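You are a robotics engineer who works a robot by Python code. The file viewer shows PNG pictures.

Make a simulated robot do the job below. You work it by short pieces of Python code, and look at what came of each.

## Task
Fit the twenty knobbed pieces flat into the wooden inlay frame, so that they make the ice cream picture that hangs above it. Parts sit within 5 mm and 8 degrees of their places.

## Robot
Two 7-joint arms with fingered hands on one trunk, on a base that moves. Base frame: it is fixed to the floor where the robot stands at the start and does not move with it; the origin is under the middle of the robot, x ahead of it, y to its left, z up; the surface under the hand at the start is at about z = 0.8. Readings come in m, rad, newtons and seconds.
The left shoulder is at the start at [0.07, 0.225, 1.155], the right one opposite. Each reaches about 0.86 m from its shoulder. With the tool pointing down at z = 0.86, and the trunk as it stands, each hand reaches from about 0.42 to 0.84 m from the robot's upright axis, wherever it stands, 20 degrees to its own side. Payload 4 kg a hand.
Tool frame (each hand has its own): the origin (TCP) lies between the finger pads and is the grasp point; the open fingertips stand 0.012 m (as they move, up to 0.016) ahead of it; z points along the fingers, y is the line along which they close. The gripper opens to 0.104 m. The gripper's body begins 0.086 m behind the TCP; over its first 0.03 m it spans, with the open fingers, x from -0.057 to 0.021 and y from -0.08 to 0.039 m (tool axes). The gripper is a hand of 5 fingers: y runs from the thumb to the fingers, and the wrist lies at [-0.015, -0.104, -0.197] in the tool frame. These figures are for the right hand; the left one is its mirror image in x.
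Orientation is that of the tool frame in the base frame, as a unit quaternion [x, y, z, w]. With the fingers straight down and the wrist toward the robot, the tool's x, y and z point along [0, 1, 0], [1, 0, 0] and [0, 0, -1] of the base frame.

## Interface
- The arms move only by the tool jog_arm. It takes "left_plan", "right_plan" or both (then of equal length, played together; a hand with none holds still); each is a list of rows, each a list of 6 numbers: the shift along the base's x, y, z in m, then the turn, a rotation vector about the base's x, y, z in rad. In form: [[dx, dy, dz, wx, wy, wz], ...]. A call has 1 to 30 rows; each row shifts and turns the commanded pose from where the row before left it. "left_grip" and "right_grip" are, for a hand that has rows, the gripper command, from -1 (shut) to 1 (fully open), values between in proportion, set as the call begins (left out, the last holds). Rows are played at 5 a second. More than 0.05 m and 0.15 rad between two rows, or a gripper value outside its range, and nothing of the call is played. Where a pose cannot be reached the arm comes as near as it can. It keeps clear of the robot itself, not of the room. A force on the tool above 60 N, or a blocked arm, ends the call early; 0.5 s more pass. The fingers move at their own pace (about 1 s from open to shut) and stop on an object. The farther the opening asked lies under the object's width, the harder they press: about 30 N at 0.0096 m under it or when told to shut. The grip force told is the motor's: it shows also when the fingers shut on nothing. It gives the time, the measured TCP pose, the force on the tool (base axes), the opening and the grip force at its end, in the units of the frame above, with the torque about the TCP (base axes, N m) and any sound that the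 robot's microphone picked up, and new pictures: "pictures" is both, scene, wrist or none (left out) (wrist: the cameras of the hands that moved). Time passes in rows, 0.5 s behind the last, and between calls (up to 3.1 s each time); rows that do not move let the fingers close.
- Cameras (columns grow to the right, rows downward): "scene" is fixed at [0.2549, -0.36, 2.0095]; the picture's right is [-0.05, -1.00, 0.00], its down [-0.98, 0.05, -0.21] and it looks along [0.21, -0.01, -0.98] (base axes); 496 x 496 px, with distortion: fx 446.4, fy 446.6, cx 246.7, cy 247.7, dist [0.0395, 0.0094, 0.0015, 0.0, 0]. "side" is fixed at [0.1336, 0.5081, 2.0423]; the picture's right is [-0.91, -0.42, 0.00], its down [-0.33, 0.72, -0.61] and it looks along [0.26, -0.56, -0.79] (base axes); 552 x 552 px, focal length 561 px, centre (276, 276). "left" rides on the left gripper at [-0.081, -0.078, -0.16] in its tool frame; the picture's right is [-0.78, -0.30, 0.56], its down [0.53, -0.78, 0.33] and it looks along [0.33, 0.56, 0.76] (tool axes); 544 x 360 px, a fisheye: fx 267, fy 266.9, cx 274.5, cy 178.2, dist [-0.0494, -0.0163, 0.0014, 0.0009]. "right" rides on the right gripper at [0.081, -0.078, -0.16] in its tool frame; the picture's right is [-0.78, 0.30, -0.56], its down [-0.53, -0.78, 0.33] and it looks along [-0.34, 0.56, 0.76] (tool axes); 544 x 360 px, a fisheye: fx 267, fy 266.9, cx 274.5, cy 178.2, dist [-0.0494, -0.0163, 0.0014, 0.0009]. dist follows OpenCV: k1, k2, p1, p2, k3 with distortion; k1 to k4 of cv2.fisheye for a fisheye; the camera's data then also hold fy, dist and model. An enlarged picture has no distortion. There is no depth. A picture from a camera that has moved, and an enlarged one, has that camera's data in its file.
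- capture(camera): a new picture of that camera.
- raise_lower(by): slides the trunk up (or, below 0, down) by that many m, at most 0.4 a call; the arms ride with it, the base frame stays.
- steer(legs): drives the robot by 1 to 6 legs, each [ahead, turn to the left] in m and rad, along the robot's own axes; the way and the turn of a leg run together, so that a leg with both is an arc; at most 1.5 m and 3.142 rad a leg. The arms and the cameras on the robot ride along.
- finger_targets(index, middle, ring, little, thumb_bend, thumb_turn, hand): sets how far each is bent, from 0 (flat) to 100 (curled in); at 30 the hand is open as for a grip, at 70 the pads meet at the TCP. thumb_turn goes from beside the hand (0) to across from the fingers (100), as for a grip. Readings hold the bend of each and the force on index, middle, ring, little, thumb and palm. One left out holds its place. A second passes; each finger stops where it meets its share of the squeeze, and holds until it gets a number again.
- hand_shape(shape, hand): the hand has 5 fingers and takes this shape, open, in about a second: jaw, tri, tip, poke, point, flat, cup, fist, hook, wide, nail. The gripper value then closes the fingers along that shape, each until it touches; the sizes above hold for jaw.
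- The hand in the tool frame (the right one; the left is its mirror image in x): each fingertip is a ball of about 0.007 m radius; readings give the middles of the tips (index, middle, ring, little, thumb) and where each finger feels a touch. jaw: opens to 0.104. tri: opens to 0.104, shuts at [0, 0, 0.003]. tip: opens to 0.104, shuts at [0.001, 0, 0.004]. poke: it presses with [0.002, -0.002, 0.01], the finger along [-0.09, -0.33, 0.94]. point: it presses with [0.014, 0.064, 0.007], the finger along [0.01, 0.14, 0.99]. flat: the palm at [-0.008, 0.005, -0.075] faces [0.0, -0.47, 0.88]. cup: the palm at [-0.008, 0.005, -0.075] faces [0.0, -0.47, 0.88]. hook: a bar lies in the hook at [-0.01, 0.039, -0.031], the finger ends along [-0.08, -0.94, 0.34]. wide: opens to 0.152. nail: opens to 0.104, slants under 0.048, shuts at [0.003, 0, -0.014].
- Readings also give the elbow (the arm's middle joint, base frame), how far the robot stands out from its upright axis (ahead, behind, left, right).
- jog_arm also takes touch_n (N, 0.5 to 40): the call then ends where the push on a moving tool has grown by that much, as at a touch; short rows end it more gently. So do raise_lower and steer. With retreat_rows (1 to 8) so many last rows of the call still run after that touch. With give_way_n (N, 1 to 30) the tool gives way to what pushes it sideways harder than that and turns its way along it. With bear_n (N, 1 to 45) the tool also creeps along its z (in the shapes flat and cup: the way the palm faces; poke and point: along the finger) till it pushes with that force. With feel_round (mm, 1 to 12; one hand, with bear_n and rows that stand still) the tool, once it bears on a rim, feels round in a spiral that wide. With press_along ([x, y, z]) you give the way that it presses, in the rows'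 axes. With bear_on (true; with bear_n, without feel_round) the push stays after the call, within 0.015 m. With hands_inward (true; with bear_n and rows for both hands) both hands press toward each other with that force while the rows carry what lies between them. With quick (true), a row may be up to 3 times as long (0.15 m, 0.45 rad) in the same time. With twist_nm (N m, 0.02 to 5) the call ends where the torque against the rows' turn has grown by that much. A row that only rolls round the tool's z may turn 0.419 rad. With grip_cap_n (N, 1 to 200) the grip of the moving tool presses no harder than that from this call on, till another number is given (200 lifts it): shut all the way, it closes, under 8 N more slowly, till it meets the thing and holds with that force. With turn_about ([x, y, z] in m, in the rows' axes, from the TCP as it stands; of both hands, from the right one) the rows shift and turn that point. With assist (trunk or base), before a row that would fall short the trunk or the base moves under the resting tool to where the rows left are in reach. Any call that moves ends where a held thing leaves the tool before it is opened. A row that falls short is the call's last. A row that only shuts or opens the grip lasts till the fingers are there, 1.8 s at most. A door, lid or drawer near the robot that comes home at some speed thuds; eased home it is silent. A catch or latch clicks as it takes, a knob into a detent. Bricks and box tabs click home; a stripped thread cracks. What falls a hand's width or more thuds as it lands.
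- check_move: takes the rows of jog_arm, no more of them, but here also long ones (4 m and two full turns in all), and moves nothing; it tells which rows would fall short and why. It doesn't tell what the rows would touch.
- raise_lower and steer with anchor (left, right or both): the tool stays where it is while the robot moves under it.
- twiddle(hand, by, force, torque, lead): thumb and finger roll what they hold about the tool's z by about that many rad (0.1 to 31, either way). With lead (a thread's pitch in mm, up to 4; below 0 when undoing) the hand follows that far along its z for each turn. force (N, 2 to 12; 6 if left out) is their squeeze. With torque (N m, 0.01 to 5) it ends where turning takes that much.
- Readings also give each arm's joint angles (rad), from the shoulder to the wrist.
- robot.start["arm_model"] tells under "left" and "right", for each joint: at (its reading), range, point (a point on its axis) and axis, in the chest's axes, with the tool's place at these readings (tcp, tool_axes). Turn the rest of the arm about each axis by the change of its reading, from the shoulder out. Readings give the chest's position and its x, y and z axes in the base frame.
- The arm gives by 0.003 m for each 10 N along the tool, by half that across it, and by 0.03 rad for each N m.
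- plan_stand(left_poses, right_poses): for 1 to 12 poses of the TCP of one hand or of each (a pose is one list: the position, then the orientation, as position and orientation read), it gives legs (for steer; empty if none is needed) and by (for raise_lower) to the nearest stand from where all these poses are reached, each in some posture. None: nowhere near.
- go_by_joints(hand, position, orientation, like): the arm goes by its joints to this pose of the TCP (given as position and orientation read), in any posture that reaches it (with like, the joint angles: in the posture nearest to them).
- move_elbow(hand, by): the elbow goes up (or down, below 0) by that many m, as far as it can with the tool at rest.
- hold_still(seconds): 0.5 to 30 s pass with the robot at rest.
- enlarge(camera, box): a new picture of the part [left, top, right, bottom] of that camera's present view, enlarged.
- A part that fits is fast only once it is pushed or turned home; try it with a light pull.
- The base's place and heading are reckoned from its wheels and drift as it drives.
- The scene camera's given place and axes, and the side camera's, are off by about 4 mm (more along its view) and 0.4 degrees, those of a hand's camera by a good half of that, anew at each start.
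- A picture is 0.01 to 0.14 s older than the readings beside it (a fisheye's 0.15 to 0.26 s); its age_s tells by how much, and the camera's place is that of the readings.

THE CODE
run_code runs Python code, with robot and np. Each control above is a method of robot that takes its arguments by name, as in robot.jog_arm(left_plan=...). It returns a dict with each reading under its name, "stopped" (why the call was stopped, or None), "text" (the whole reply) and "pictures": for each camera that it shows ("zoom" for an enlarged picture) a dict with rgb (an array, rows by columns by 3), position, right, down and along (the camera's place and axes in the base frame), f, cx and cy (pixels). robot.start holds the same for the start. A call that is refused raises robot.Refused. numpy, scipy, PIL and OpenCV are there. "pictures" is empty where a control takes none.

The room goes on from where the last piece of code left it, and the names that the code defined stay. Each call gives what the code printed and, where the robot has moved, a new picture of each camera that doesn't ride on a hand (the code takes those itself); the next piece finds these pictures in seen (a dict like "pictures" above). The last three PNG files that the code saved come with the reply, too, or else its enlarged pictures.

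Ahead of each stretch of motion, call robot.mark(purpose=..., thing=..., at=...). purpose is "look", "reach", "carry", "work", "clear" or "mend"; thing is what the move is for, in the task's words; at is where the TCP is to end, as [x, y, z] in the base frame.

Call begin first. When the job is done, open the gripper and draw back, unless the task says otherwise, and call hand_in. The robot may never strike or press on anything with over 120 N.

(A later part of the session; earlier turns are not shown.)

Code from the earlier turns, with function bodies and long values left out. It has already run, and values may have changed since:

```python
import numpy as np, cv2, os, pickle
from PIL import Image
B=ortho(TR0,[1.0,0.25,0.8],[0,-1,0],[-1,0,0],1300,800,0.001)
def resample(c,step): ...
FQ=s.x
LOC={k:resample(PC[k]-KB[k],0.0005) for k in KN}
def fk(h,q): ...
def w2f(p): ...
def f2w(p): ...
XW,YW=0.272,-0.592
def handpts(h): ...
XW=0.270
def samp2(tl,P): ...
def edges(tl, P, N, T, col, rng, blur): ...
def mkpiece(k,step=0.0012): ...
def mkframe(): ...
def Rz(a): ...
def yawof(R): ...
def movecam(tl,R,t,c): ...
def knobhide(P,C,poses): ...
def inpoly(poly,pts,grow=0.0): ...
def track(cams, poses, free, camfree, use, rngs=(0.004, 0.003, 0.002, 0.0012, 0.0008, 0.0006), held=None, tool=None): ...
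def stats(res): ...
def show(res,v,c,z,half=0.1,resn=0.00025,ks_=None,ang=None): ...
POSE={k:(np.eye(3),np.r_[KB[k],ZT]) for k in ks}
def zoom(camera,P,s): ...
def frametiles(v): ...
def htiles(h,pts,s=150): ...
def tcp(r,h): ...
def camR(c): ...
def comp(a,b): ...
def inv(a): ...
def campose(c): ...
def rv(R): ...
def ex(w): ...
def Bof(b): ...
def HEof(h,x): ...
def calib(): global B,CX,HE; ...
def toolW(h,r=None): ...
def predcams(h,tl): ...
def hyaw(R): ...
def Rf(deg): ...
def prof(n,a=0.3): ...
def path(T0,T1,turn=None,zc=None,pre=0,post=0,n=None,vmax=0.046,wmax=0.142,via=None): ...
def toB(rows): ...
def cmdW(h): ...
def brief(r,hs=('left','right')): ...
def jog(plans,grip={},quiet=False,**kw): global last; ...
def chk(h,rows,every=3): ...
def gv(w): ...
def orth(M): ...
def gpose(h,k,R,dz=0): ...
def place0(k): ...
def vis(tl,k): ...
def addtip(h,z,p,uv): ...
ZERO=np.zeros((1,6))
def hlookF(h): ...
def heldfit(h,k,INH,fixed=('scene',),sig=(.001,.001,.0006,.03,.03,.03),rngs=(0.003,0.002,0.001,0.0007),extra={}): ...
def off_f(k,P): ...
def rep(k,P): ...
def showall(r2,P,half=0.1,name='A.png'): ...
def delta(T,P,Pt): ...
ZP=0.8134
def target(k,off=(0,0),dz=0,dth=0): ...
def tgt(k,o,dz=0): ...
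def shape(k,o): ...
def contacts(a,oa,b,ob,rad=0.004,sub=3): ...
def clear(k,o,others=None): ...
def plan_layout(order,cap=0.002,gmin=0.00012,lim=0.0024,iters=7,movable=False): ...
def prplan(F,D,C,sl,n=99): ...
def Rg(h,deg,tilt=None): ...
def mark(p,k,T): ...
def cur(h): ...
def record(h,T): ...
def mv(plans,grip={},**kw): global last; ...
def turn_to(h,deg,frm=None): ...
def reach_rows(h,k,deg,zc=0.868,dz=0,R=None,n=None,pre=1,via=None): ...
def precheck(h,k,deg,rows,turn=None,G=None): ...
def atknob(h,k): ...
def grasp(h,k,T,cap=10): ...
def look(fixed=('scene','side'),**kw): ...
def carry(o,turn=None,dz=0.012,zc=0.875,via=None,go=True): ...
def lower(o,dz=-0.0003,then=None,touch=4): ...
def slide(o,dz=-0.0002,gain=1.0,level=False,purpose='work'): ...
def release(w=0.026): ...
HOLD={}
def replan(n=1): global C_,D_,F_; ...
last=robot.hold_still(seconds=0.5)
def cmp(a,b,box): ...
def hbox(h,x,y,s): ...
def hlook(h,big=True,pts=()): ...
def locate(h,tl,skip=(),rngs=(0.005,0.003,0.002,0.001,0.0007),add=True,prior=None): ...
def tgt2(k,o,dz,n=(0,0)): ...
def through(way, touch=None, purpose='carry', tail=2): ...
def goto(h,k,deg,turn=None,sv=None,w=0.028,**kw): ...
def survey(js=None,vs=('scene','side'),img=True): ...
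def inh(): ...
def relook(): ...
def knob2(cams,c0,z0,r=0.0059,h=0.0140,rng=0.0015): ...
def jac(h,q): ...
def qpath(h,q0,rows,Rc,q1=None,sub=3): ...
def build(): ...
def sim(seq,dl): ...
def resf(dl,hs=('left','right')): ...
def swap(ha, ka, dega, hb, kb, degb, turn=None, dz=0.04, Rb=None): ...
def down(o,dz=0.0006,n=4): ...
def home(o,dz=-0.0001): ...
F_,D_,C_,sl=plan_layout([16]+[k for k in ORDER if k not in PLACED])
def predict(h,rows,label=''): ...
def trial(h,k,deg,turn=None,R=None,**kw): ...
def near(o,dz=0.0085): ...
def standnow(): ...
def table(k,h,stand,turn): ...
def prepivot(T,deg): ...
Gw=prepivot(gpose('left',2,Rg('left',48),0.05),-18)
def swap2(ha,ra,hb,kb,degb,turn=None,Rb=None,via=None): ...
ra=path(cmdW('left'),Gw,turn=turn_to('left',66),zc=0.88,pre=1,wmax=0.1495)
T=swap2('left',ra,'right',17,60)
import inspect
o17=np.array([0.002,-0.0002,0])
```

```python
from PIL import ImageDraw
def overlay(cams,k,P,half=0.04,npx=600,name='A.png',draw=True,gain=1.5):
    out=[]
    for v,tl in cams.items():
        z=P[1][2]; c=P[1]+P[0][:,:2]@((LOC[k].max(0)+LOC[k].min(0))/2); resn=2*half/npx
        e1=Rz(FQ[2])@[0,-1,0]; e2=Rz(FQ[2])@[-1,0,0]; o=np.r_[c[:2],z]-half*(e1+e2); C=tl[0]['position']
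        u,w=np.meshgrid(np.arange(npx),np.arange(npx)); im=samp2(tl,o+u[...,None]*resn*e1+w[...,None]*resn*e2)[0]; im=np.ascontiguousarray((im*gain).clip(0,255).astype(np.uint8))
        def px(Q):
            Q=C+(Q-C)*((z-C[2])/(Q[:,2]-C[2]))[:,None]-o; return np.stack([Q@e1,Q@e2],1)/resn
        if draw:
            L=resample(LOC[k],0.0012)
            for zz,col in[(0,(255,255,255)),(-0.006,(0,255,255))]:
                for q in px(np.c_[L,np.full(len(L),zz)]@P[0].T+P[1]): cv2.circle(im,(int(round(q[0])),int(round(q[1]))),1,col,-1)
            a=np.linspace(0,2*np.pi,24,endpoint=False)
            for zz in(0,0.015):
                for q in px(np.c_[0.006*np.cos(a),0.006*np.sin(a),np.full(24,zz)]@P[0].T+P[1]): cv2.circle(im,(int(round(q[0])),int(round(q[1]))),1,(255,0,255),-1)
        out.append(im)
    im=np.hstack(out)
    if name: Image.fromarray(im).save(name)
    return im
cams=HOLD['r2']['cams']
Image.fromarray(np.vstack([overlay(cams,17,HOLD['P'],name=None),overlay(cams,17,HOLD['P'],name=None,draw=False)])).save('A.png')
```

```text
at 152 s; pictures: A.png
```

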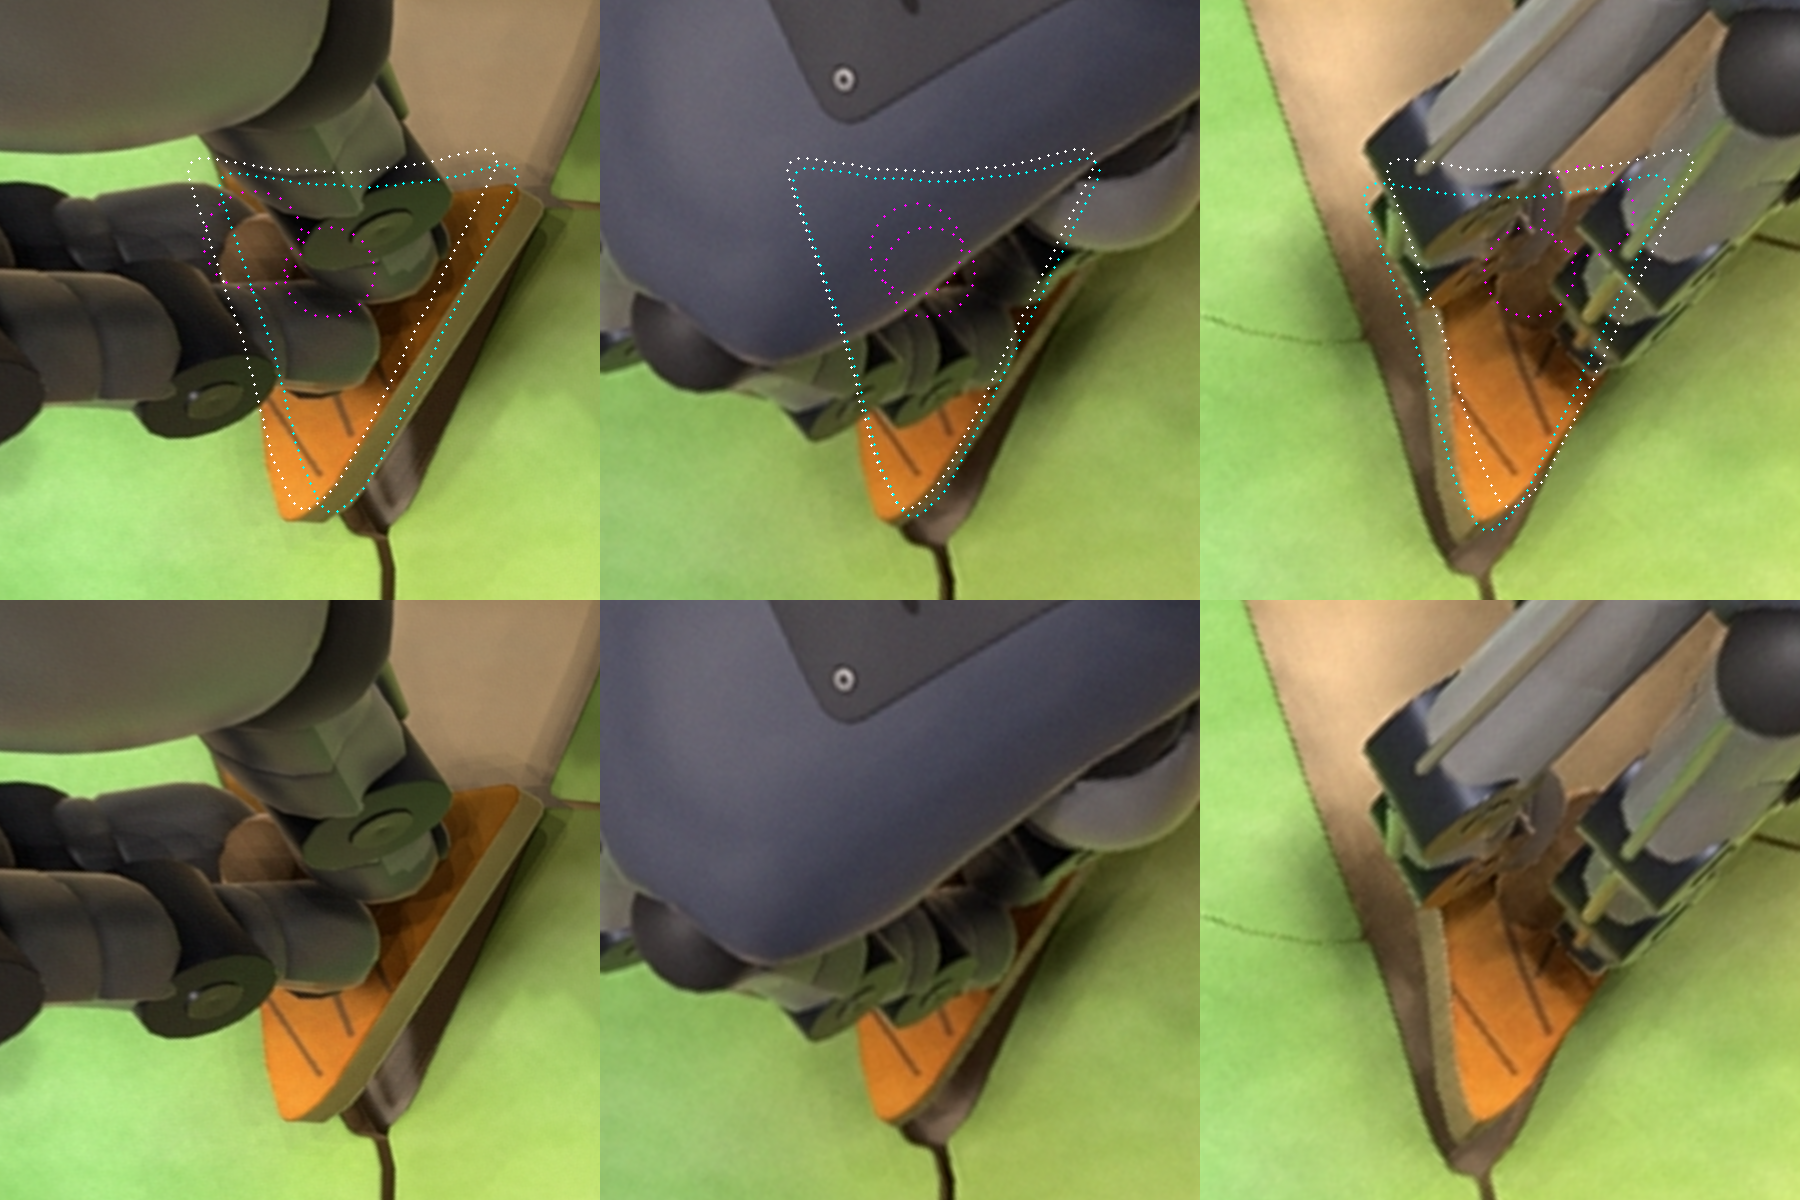

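```python
def refit(angs=(-0.25,-0.18,-0.12,-0.06,0,0.06,0.12,0.18,0.25),shifts=((0,0),(.002,0),(-.002,0),(0,.002),(0,-.002)),sig=(.002,.002,.0015,.08,.08,.08),setit=True):
    k=HOLD['k']; cams=HOLD['r2']['cams']; P0=HOLD['P']; out=[]
    for a in angs:
        for s in shifts:
            ps=dict(POSE); ps[k]=(Rz(a)@P0[0],P0[1]+np.r_[s,0])
            r=track(cams,ps,{k:sig},{},{v:[k] for v in cams},rngs=(0.003,0.002,0.0015,0.001,0.0007),held=k,tool=True)
            out.append((sum((abs(m[3])<0.00025).sum() for m in r['M']),a,s,r))
    out.sort(key=lambda x:-x[0])
    for n,a,s,r in out[:5]: print(n,a,s,rep(k,r['poses'][k]),stats(r),np.round(r['sd'][k]*1e3,1))
    r=out[0][3]; P=r['poses'][k]
    if setit: HOLD.update(P=P,INH=comp(inv(HOLD['T']),P),r2=r); print(clear(k,off_f(k,P)))
    overlay(cams,k,P,half=float(np.ptp(LOC[k],axis=0).max())*0.5+0.015)
refit(); inh()
```

```text
83 -0.25 (0, -0.002) piece 17 off X-0.32 Y-1.68 th-191.7mrad z10.44 tilt(-22,9) ri/17:27(0.15) sc/17:23(0.09) si/17:37(0.11) [ 0.4  0.6  1.  47.8 47.4 27.4]
78 -0.25 (-0.002, 0) piece 17 off X-0.38 Y-1.48 th-184.7mrad z10.46 tilt(-21,10) ri/17:28(0.13) sc/17:23(0.10) si/17:36(0.12) [ 0.4  0.5  1.  46.7 43.7 25. ]
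76 -0.18 (0, 0) piece 17 off X-0.23 Y-1.02 th-163.9mrad z10.36 tilt(-19,4) ri/17:27(0.08) sc/17:26(0.09) si/17:28(0.12) [ 0.4  0.6  1.1 47.4 51.4 26.3]
74 -0.25 (0, 0) piece 17 off X-0.29 Y-1.30 th-176.6mrad z10.39 tilt(-20,7) ri/17:27(0.12) sc/17:26(0.09) si/17:30(0.11) [ 0.4  0.5  1.  46.  47.9 24.8]
74 -0.18 (0, -0.002) piece 17 off X-0.25 Y-1.32 th-176.1mrad z10.38 tilt(-20,7) ri/17:28(0.10) sc/17:26(0.09) si/17:30(0.12) [ 0.4  0.5  1.  45.4 47.1 25. ]
{19: -1.24, 6: 4.53, 3: -3.68, 1: 2.18}
in hand [-1.9  0.7 16.4] [  18.   42. -999.] [[0.0091, 0.0024, 0.0027], [-0.009, 0.0101, 0.0042], [0.0001, -0.0093, 0.0034]]
at 152 s; pictures: A.png
```

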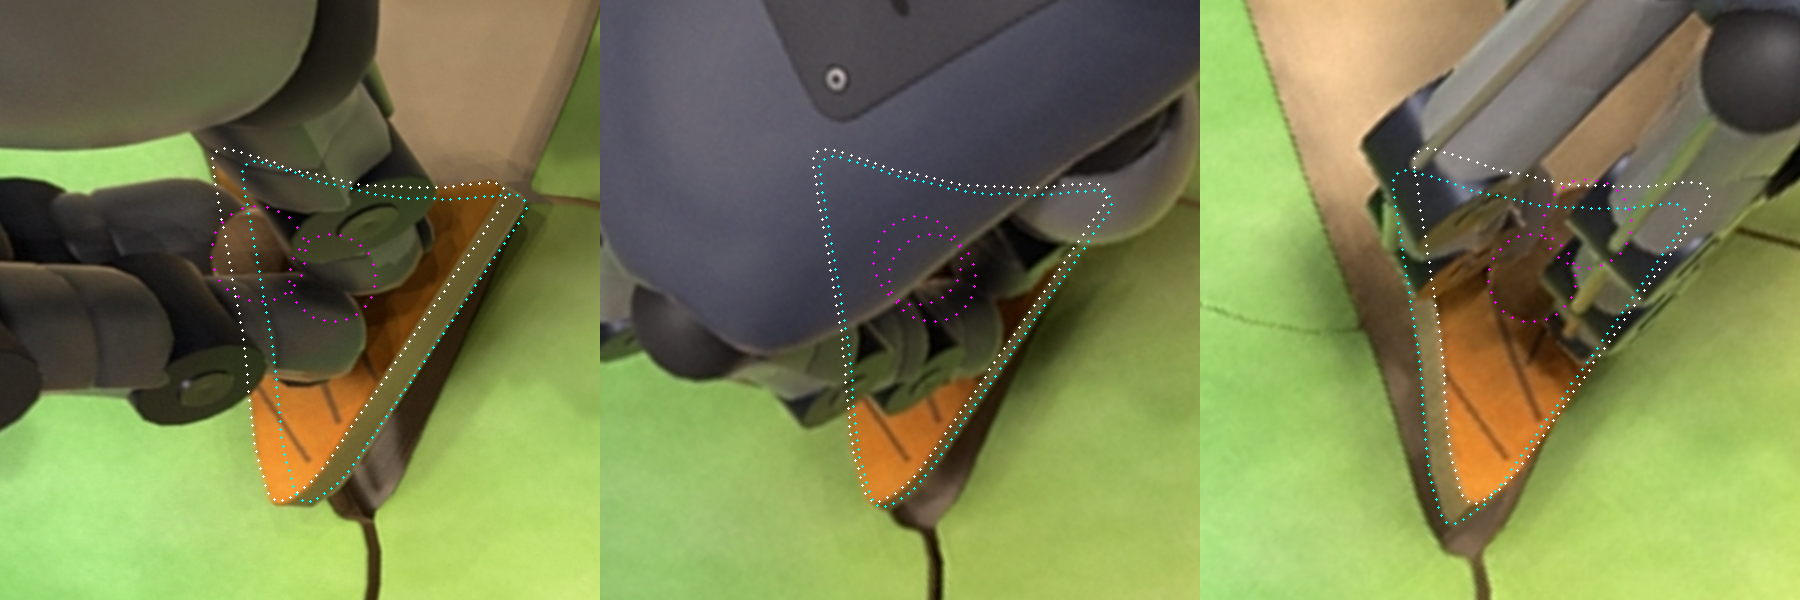

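```python
refit(angs=(-0.03,0,0.03),shifts=((0,0),))
near(np.array([0.0025,-0.0002,0]),dz=0.009); inh()
overlay(HOLD['r2']['cams'],17,HOLD['P']);
```

```text
80 -0.03 (0, 0) piece 17 off X-0.36 Y-1.49 th-184.2mrad z10.55 tilt(-25,18) ri/17:28(0.11) sc/17:23(0.08) si/17:35(0.11) [ 0.4  0.5  1.  45.2 43.7 25.3]
76 0 (0, 0) piece 17 off X-0.32 Y-1.33 th-177.3mrad z10.48 tilt(-22,17) ri/17:28(0.11) sc/17:25(0.08) si/17:30(0.12) [ 0.4  0.5  1.  45.2 47.2 25.1]
75 0.03 (0, 0) piece 17 off X-0.30 Y-1.19 th-171.4mrad z10.49 tilt(-23,15) ri/17:28(0.08) sc/17:26(0.08) si/17:27(0.10) [ 0.4  0.5  1.  45.6 48.2 24.9]
{19: -1.28, 6: 4.3, 3: -3.38, 1: 2.15}
 r t153.2 f[-0.0918 -0.0063] z0.8399 yaw124.7 | vs cmd [-0.1 -0.7 -1. ] [-2. -2. -2.] | F[0.5, 0.2, -1.0] w0.0010 g6.9 | q[ 1.36  0.65 -1.68  1.71  2.06 -1.1  -1.3 ] elb[-0.17 -0.35  1.1 ]
 loc [-1.8 -0.3 -0.5 -0.5 -1.2  0.7] sd [0.08 0.09 0.11 1.06 1.79 0.5 ] ri/1:128(0.08) ri/3:252(0.12) ri/6:17(0.08) ri/7:52(0.08) ri/9:36(0.13) ri/15:67(0.16) ri/19:135(0.12) ri/0:104(0.14)
 held [  0.73   0.31   0.09  -0.54   5.57 -12.69] sd [ 0.31  0.48  0.48 26.62 21.88 20.82] ri/17:22(0.08) sc/17:22(0.12) si/17:26(0.13)
 tool err [-0.47  0.17  0.72] [ 1.8 -3.1  0.9]
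piece 17 off X2.65 Y0.54 th-11.8mrad z8.82 tilt(2,1) clear {19: 1.6, 6: 2.34, 3: 3.22, 1: 2.9}
in hand [-2.7  1.  16.2] [  11.   51. -999.] [[0.0091, 0.0024, 0.0027], [-0.0088, 0.0092, 0.004], [-0.0002, -0.0102, 0.0024]]
at 153 s; pictures: scene, side, A.png
```

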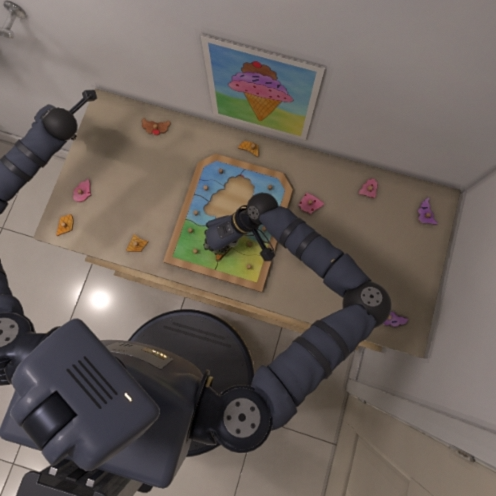

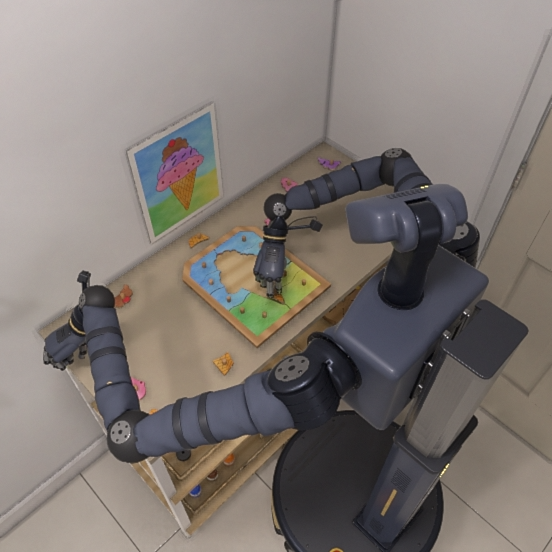

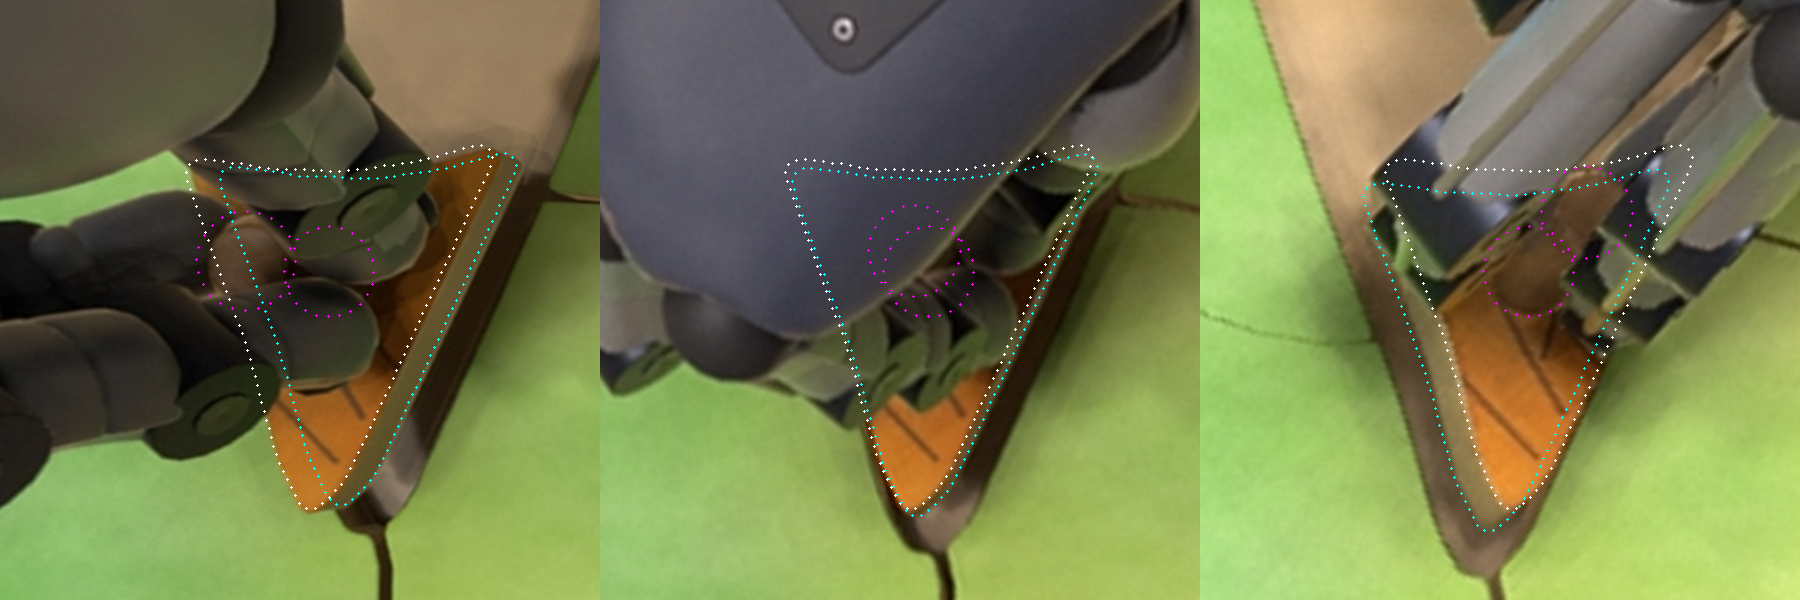

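```python
ok=down(np.array([0.0018,-0.0002,0]),n=3); overlay(HOLD['r2']['cams'],17,HOLD['P']);
```

```text
r t154.3 f[-0.0932 -0.0036] z0.8315 yaw125.4 | vs cmd [0.6 2.9 0.1] [-2.  2. -1.] | F[-0.2, -0.3, 0.8] w0.0017 g5.8 | q[ 1.35  0.64 -1.68  1.7   2.05 -1.1  -1.32] elb[-0.16 -0.35  1.1 ]
 loc [-2.7 -0.  -0.6  0.7 -0.   0.7] sd [0.07 0.08 0.11 1.11 1.84 0.48] ri/1:117(0.10) ri/3:251(0.10) ri/6:18(0.06) ri/7:47(0.05) ri/9:34(0.16) ri/15:60(0.14) ri/19:135(0.12) ri/0:99(0.12)
 held [-0.67 -0.55 -0.02  2.28  1.84 11.24] sd [ 0.24  0.31  0.43 23.08 17.73 14.45] ri/17:28(0.08) sc/17:24(0.08) si/17:30(0.10)
 tool err [-0.73  1.21  1.41] [-2.   0.9  1.5]
piece 17 off X0.61 Y0.23 th12.7mrad z0.98 tilt(3,1) clear {19: 1.51, 6: 1.66, 3: 1.9, 1: 2.75}
 DOWN ok
at 154 s; pictures: scene, side, A.png
```

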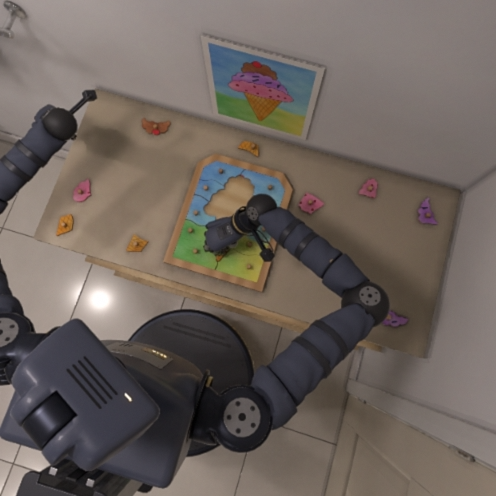

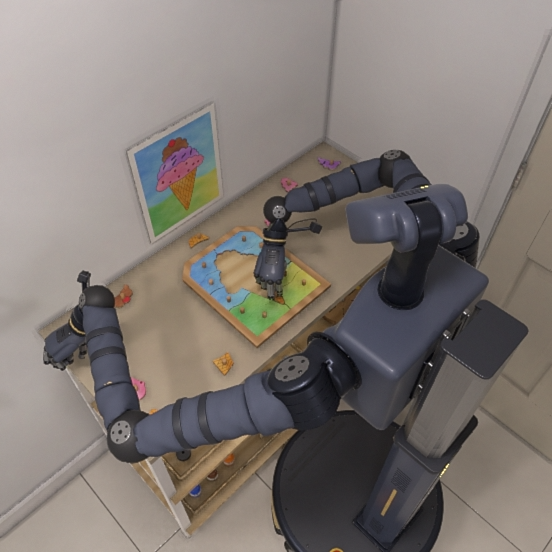

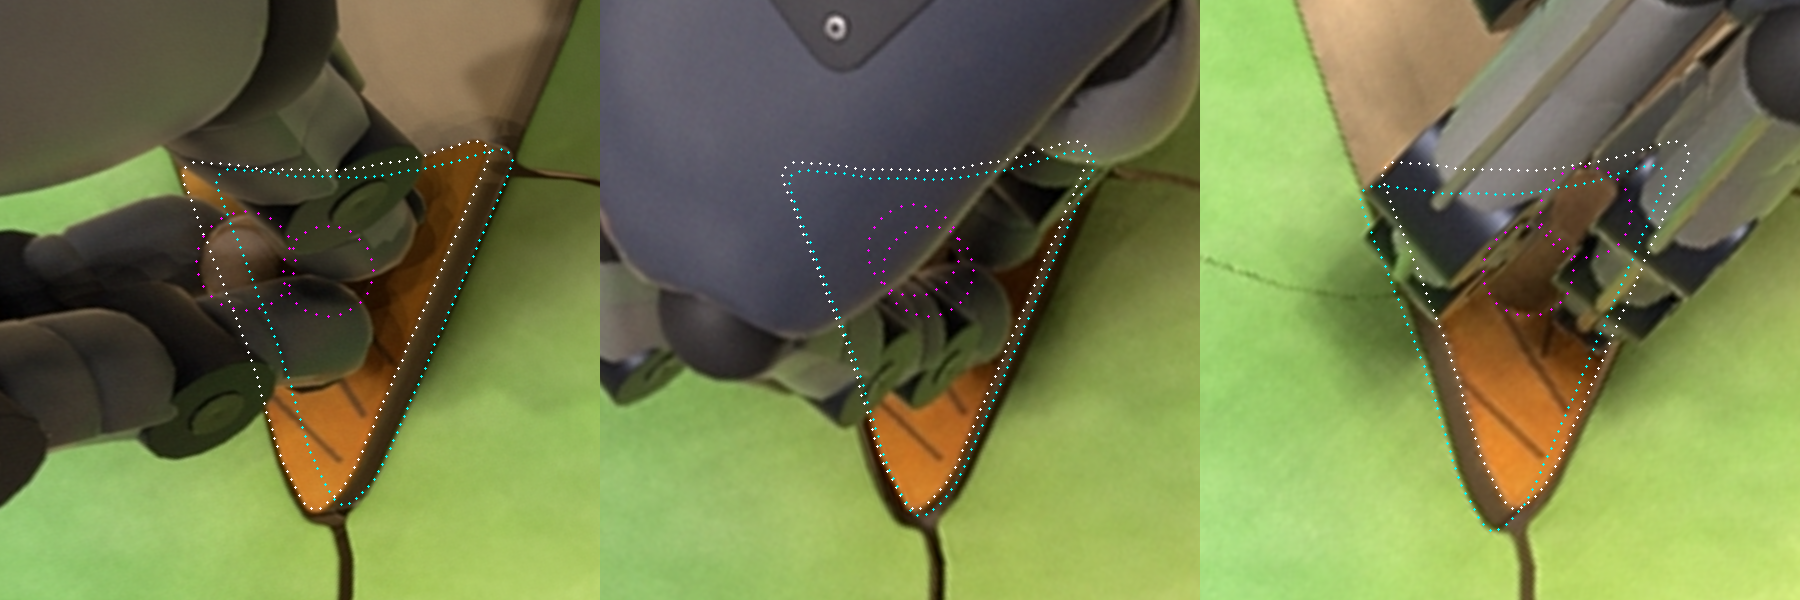

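```python
home(np.array([-0.0002,-0.0003,0]),dz=-0.0003); overlay(HOLD['r2']['cams'],17,HOLD['P'])
P=HOLD['P']
if P[1][2]-ZP<0.001 and abs(off_f(17,P)[:2]).max()<0.0012: release()
print(standnow())
```

```text
r t155.3 f[-0.0949 -0.0057] z0.8293 yaw124.9 | vs cmd [-0.9  1.   0.1] [1. 2. 4.] | F[0.6, 0.3, 1.2] w0.0013 g2.8 | q[ 1.36  0.65 -1.7   1.71  2.06 -1.08 -1.32] elb[-0.17 -0.35  1.1 ]
 loc [ 0.1 -0.2  0.2  0.5 -0.5 -0.6] sd [0.07 0.08 0.11 1.12 1.88 0.48] ri/1:108(0.11) ri/3:237(0.10) ri/6:19(0.11) ri/7:45(0.04) ri/9:36(0.12) ri/15:59(0.14) ri/19:132(0.12) ri/0:107(0.11)
 held [ -0.3    0.78  -0.14   1.4   -4.07 -28.87] sd [ 0.27  0.37  0.44 23.18 20.76 17.9 ] ri/17:27(0.04) sc/17:22(0.08) si/17:30(0.09)
 tool err [0.19 0.11 0.54] [ 0.7 -1.3  4. ]
piece 17 off X-0.54 Y0.45 th-24.8mrad z-0.90 tilt(-1,-3) clear {19: 0.57, 6: 1.43, 3: 1.54, 1: 2.68}
[-0.51162765  0.050865    0.01702993  1.15700944]
at 157 s; pictures: scene, side, A.png
```

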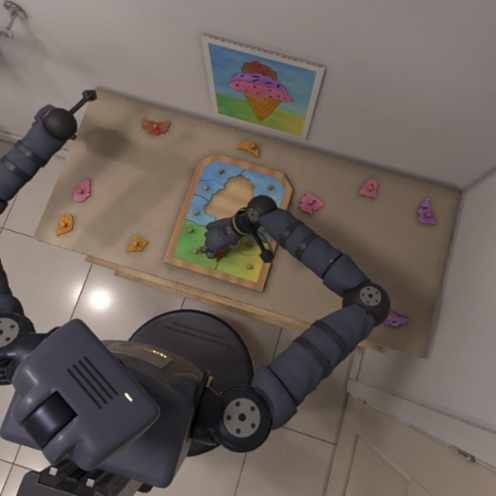

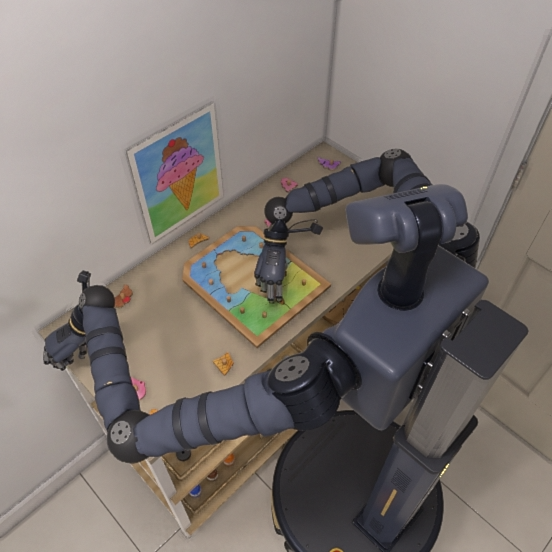

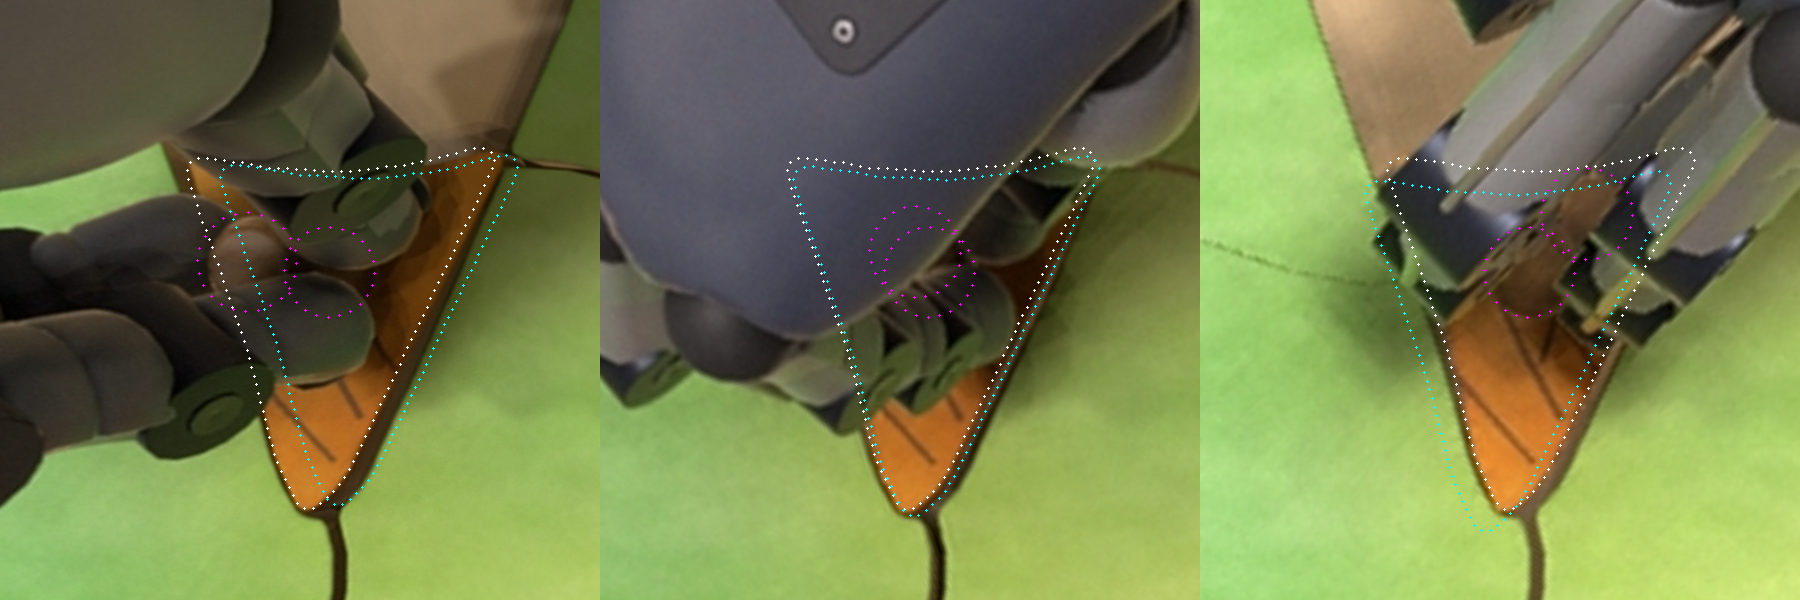

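```python
st=standnow()
def S(deg,dx=0,dy=0): s=st.copy(); s[2]=np.radians(deg); s[0]+=dx; s[1]+=dy; return s
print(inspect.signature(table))
for hd in (1,5,10):
    print('heading',hd)
    for k,t in [(13,-126.3),(13,233.7),(12,-87.5),(20,202),(20,-158),(14,197.7),(14,-162.3)]: table(k,'right',S(hd),t)
    table(5,'left',S(hd),-46.3)
print('heading -17')
for k,t in [(2,-188.5),(10,-175.8),(9,-86.9),(8,150.7),(5,-46.3)]: table(k,'left',S(-17),t)
```

```text
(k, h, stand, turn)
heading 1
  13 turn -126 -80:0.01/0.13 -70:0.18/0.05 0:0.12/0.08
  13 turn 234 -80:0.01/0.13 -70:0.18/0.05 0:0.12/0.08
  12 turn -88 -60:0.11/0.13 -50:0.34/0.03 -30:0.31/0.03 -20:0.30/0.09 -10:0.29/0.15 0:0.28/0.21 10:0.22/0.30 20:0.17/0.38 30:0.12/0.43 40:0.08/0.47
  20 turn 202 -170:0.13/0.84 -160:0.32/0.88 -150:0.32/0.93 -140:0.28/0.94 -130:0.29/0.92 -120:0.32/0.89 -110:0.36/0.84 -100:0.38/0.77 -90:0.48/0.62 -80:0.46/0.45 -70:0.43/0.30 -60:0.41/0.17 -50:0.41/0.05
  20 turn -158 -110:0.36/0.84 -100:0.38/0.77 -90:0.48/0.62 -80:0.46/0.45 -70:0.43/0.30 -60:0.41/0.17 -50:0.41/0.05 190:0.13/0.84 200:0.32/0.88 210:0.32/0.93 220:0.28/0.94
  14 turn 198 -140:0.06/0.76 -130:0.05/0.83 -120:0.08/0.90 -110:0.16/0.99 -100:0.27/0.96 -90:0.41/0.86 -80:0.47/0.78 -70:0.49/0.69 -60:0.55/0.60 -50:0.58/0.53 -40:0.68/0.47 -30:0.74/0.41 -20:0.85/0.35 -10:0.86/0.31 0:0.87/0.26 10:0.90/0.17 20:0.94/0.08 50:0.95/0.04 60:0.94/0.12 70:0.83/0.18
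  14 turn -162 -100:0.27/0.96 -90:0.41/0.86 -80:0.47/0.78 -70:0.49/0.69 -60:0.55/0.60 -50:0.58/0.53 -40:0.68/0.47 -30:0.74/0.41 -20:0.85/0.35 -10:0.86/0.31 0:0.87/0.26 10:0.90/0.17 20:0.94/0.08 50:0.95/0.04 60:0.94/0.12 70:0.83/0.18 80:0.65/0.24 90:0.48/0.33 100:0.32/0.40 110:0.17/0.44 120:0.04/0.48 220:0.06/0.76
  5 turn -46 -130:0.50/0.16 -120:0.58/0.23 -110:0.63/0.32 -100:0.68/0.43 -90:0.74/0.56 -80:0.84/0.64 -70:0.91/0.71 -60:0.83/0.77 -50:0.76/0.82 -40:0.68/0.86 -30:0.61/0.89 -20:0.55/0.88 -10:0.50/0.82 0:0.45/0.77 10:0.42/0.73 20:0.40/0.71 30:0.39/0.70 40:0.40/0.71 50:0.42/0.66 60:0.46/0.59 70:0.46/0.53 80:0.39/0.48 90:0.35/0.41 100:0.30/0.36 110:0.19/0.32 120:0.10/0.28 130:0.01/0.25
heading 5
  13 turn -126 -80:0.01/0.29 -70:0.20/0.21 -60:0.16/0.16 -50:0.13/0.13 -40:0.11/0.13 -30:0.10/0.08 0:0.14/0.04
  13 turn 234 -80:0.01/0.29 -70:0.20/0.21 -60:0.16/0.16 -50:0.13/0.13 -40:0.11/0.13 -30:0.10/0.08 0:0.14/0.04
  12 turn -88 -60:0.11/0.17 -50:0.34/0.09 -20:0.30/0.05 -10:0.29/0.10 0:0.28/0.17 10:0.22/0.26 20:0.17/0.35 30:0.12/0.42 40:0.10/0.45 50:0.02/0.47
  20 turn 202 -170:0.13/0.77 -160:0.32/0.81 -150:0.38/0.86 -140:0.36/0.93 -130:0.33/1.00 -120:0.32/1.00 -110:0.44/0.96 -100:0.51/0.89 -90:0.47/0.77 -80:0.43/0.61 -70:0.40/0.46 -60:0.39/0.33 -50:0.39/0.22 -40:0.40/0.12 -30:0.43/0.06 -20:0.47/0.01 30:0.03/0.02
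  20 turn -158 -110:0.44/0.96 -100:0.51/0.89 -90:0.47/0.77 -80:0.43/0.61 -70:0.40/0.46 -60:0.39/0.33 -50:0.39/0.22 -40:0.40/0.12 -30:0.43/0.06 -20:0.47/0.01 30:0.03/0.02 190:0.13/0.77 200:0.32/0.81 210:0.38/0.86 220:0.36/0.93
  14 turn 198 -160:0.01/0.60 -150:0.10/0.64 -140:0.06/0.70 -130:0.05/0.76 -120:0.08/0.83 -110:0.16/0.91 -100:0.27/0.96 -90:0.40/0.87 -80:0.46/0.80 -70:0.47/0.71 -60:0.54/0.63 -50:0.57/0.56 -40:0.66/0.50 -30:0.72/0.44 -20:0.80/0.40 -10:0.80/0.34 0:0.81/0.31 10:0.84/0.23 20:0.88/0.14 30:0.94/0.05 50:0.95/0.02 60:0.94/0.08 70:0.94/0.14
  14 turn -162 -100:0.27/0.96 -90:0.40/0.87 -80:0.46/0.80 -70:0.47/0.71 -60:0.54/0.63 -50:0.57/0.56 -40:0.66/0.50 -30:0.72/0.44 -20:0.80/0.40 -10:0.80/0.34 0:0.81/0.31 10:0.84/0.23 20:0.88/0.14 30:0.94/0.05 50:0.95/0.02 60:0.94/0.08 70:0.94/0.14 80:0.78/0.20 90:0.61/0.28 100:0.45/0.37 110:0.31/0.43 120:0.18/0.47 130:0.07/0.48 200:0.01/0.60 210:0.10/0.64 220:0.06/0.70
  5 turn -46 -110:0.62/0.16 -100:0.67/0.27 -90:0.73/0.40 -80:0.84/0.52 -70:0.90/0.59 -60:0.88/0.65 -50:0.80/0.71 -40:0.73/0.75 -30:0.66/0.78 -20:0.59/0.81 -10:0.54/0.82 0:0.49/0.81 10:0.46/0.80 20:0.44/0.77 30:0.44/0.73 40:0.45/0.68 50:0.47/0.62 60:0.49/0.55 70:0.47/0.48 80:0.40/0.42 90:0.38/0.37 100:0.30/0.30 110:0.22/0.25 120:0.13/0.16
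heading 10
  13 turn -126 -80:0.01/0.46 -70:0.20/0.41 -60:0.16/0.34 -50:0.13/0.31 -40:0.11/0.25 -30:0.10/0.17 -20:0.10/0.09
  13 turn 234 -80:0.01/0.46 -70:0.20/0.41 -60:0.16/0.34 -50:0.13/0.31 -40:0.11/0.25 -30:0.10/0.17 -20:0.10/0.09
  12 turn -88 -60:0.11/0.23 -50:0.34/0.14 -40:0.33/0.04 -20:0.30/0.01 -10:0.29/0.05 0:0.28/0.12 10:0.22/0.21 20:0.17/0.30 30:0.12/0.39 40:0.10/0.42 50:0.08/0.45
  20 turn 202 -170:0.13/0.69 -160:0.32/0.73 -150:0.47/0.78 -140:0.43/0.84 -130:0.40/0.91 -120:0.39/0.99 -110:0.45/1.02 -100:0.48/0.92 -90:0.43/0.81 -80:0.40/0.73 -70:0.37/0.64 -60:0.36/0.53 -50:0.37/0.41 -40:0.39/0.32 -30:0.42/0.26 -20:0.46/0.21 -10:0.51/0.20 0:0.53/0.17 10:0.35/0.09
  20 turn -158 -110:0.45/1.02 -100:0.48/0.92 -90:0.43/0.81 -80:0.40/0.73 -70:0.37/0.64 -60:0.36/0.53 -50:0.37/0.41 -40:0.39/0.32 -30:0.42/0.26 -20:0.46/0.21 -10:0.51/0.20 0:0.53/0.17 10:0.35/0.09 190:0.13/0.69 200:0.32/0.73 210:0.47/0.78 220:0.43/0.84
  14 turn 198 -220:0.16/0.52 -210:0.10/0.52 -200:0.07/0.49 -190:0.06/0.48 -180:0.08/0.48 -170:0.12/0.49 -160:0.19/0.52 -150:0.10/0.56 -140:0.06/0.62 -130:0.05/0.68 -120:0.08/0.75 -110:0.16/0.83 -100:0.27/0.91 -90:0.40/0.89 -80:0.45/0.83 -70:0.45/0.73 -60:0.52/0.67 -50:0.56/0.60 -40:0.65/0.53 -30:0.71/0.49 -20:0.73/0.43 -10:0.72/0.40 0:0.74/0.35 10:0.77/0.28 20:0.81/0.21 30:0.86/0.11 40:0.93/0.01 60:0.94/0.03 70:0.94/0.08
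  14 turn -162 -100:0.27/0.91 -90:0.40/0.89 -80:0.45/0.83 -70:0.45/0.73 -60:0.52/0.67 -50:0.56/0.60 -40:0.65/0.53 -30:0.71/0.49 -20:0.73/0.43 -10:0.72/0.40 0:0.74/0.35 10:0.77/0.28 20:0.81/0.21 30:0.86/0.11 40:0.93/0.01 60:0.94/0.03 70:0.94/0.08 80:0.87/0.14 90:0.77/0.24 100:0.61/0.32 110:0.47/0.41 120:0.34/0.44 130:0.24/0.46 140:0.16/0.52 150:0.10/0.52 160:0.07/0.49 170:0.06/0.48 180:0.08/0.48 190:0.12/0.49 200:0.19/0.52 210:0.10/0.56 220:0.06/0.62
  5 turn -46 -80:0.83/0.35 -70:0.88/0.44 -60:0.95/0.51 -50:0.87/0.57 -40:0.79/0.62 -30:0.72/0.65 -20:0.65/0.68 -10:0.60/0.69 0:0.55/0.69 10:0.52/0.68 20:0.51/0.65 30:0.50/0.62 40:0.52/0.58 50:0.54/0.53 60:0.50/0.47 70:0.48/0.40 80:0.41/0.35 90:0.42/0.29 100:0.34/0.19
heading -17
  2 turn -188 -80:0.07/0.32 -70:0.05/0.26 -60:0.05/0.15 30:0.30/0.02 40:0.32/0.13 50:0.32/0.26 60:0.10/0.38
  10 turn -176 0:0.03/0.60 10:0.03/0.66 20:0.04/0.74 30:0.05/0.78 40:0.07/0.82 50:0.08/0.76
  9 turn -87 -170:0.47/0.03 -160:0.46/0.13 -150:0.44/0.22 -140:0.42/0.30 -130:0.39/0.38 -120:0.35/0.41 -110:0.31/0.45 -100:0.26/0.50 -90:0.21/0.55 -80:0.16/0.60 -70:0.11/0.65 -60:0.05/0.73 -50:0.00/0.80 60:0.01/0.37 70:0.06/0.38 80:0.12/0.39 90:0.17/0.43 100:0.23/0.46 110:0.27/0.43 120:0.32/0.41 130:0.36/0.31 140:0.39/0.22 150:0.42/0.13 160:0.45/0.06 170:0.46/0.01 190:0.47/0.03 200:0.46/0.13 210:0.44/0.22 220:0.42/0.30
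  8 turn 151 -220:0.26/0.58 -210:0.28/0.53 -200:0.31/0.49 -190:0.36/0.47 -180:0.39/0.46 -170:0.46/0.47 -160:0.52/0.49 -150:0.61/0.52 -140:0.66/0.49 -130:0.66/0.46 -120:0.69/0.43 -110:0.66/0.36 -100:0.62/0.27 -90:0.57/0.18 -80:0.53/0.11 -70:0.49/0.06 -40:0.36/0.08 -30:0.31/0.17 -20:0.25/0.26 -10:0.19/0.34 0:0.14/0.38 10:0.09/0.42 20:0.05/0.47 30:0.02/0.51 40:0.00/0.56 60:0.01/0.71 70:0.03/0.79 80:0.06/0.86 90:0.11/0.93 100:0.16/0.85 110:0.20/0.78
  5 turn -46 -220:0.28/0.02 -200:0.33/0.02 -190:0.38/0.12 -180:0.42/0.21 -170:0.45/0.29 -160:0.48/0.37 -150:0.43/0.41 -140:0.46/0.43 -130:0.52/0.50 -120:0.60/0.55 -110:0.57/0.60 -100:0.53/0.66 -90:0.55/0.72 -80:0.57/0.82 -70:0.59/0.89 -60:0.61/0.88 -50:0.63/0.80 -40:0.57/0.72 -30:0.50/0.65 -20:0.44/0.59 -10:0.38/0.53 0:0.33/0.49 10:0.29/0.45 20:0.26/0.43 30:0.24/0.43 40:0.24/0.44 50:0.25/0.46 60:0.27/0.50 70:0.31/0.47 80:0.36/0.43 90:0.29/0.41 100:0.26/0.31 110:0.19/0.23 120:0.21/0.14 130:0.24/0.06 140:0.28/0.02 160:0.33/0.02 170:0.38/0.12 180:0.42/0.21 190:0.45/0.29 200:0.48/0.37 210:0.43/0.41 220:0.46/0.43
at 157 s; pictures: none, as the robot has not moved
```

```python
def swing(h,q,degs):
    Rc=B[0]@np.array(last['chest axes']).T; pc=B[0]@np.array(last['chest position'])+B[1]; c=np.r_[f2w(standnow()[:2]),0]
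    p,R,pts,_=fk(h,q); hp=handpts(h)
    for d in degs:
        f=lambda P:(P@Rc.T+pc-c)@Rz(np.radians(d)).T+c
        e=f(pts[3]); w=f(pts[5]); Pw=w2f(f(hp[:,:3]@R.T+p)); t=f(p)
        print('  pivot',d,'tcp',np.round(w2f(t),3),'elbow',np.round(np.r_[w2f(e),e[2]],3),'wrist',np.round(np.r_[w2f(w),w[2]],3),'hand-walls %.3f %.3f'%((XW-Pw[:,0]-hp[:,3]).min(),(Pw[:,1]-YW-hp[:,3]).min()))
h='right'; T0=cmdW(h)
for pos,yw in [((-0.02,-0.25),20),((0.03,-0.2),20),((0.03,-0.18),10),((0.0,-0.2),0)]:
    Wt=(Rg(h,yw),np.r_[f2w(np.array(pos)),0.88]); rows=path(T0,Wt,turn=turn_to(h,yw),zc=0.875,pre=1)
    print(pos,yw,len(rows),chk(h,rows)); Q=predict(h,rows); swing(h,Q[-1],(0,-18,9))
swing('left',np.array(last['left_joint angles']),(0,-6,-12,-18,-19))
```

```text
(-0.02, -0.25) 20 16 every row is in reach
   joint margins [1.4  1.05 0.73 0.42 0.77 0.9  1.69] elbow zmin 1.10 Ymin -0.49 walls [0.234 0.244] q6 min 0.67
  pivot 0 tcp [-0.021 -0.25 ] elbow [-0.349 -0.491  1.151] wrist [-0.115 -0.3    1.078] hand-walls 0.234 0.244
  pivot -18 tcp [-0.138 -0.387] elbow [-0.525 -0.515  1.151] wrist [-0.243 -0.406  1.078] hand-walls 0.362 0.138
  pivot 9 tcp [ 0.02  -0.169] elbow [-0.267 -0.459  1.151] wrist [-0.065 -0.234  1.078] hand-walls 0.189 0.310
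(0.03, -0.2) 20 16 every row is in reach
   joint margins [1.37 1.05 0.7  0.54 0.77 0.89 1.69] elbow zmin 1.10 Ymin -0.46 walls [0.184 0.294] q6 min 0.65
  pivot 0 tcp [ 0.029 -0.2  ] elbow [-0.279 -0.463  1.154] wrist [-0.065 -0.25   1.078] hand-walls 0.184 0.294
  pivot -18 tcp [-0.075 -0.355] elbow [-0.449 -0.509  1.154] wrist [-0.18  -0.373  1.078] hand-walls 0.299 0.171
  pivot 9 tcp [ 0.062 -0.112] elbow [-0.202 -0.42   1.154] wrist [-0.024 -0.177  1.078] hand-walls 0.148 0.367
(0.03, -0.18) 10 17 every row is in reach
   joint margins [1.37 1.05 0.69 0.48 0.77 0.9  1.69] elbow zmin 1.10 Ymin -0.45 walls [0.19  0.328] q6 min 0.65
  pivot 0 tcp [ 0.029 -0.18 ] elbow [-0.259 -0.451  1.151] wrist [-0.073 -0.213  1.078] hand-walls 0.190 0.331
  pivot -18 tcp [-0.069 -0.336] elbow [-0.427 -0.504  1.151] wrist [-0.176 -0.336  1.078] hand-walls 0.294 0.192
  pivot 9 tcp [ 0.059 -0.092] elbow [-0.184 -0.405  1.151] wrist [-0.037 -0.141  1.078] hand-walls 0.155 0.403
(0.0, -0.2) 0 19 every row is in reach
   joint margins [1.39 1.05 0.7  0.36 0.77 0.9  1.69] elbow zmin 1.10 Ymin -0.47 walls [0.226 0.323] q6 min 0.65
  pivot 0 tcp [-0.001 -0.2  ] elbow [-0.281 -0.463  1.145] wrist [-0.107 -0.215  1.078] hand-walls 0.226 0.329
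  pivot -18 tcp [-0.103 -0.345] elbow [-0.451 -0.51   1.145] wrist [-0.209 -0.327  1.078] hand-walls 0.330 0.181
  pivot 9 tcp [ 0.032 -0.117] elbow [-0.203 -0.421  1.145] wrist [-0.07  -0.148  1.078] hand-walls 0.187 0.396
  pivot 0 tcp [0.089 0.497] elbow [-0.255  0.523  1.046] wrist [0.032 0.405 1.068] hand-walls 0.107 0.941
  pivot -6 tcp [0.132 0.432] elbow [-0.207  0.493  1.046] wrist [0.066 0.347 1.068] hand-walls 0.076 0.871
  pivot -12 tcp [0.168 0.362] elbow [-0.162  0.459  1.046] wrist [0.094 0.285 1.068] hand-walls 0.054 0.799
  pivot -18 tcp [0.197 0.29 ] elbow [-0.121  0.42   1.046] wrist [0.115 0.22  1.068] hand-walls 0.035 0.724
  pivot -19 tcp [0.201 0.277] elbow [-0.115  0.414  1.046] wrist [0.118 0.209 1.068] hand-walls 0.031 0.712
at 157 s; pictures: scene, side
```

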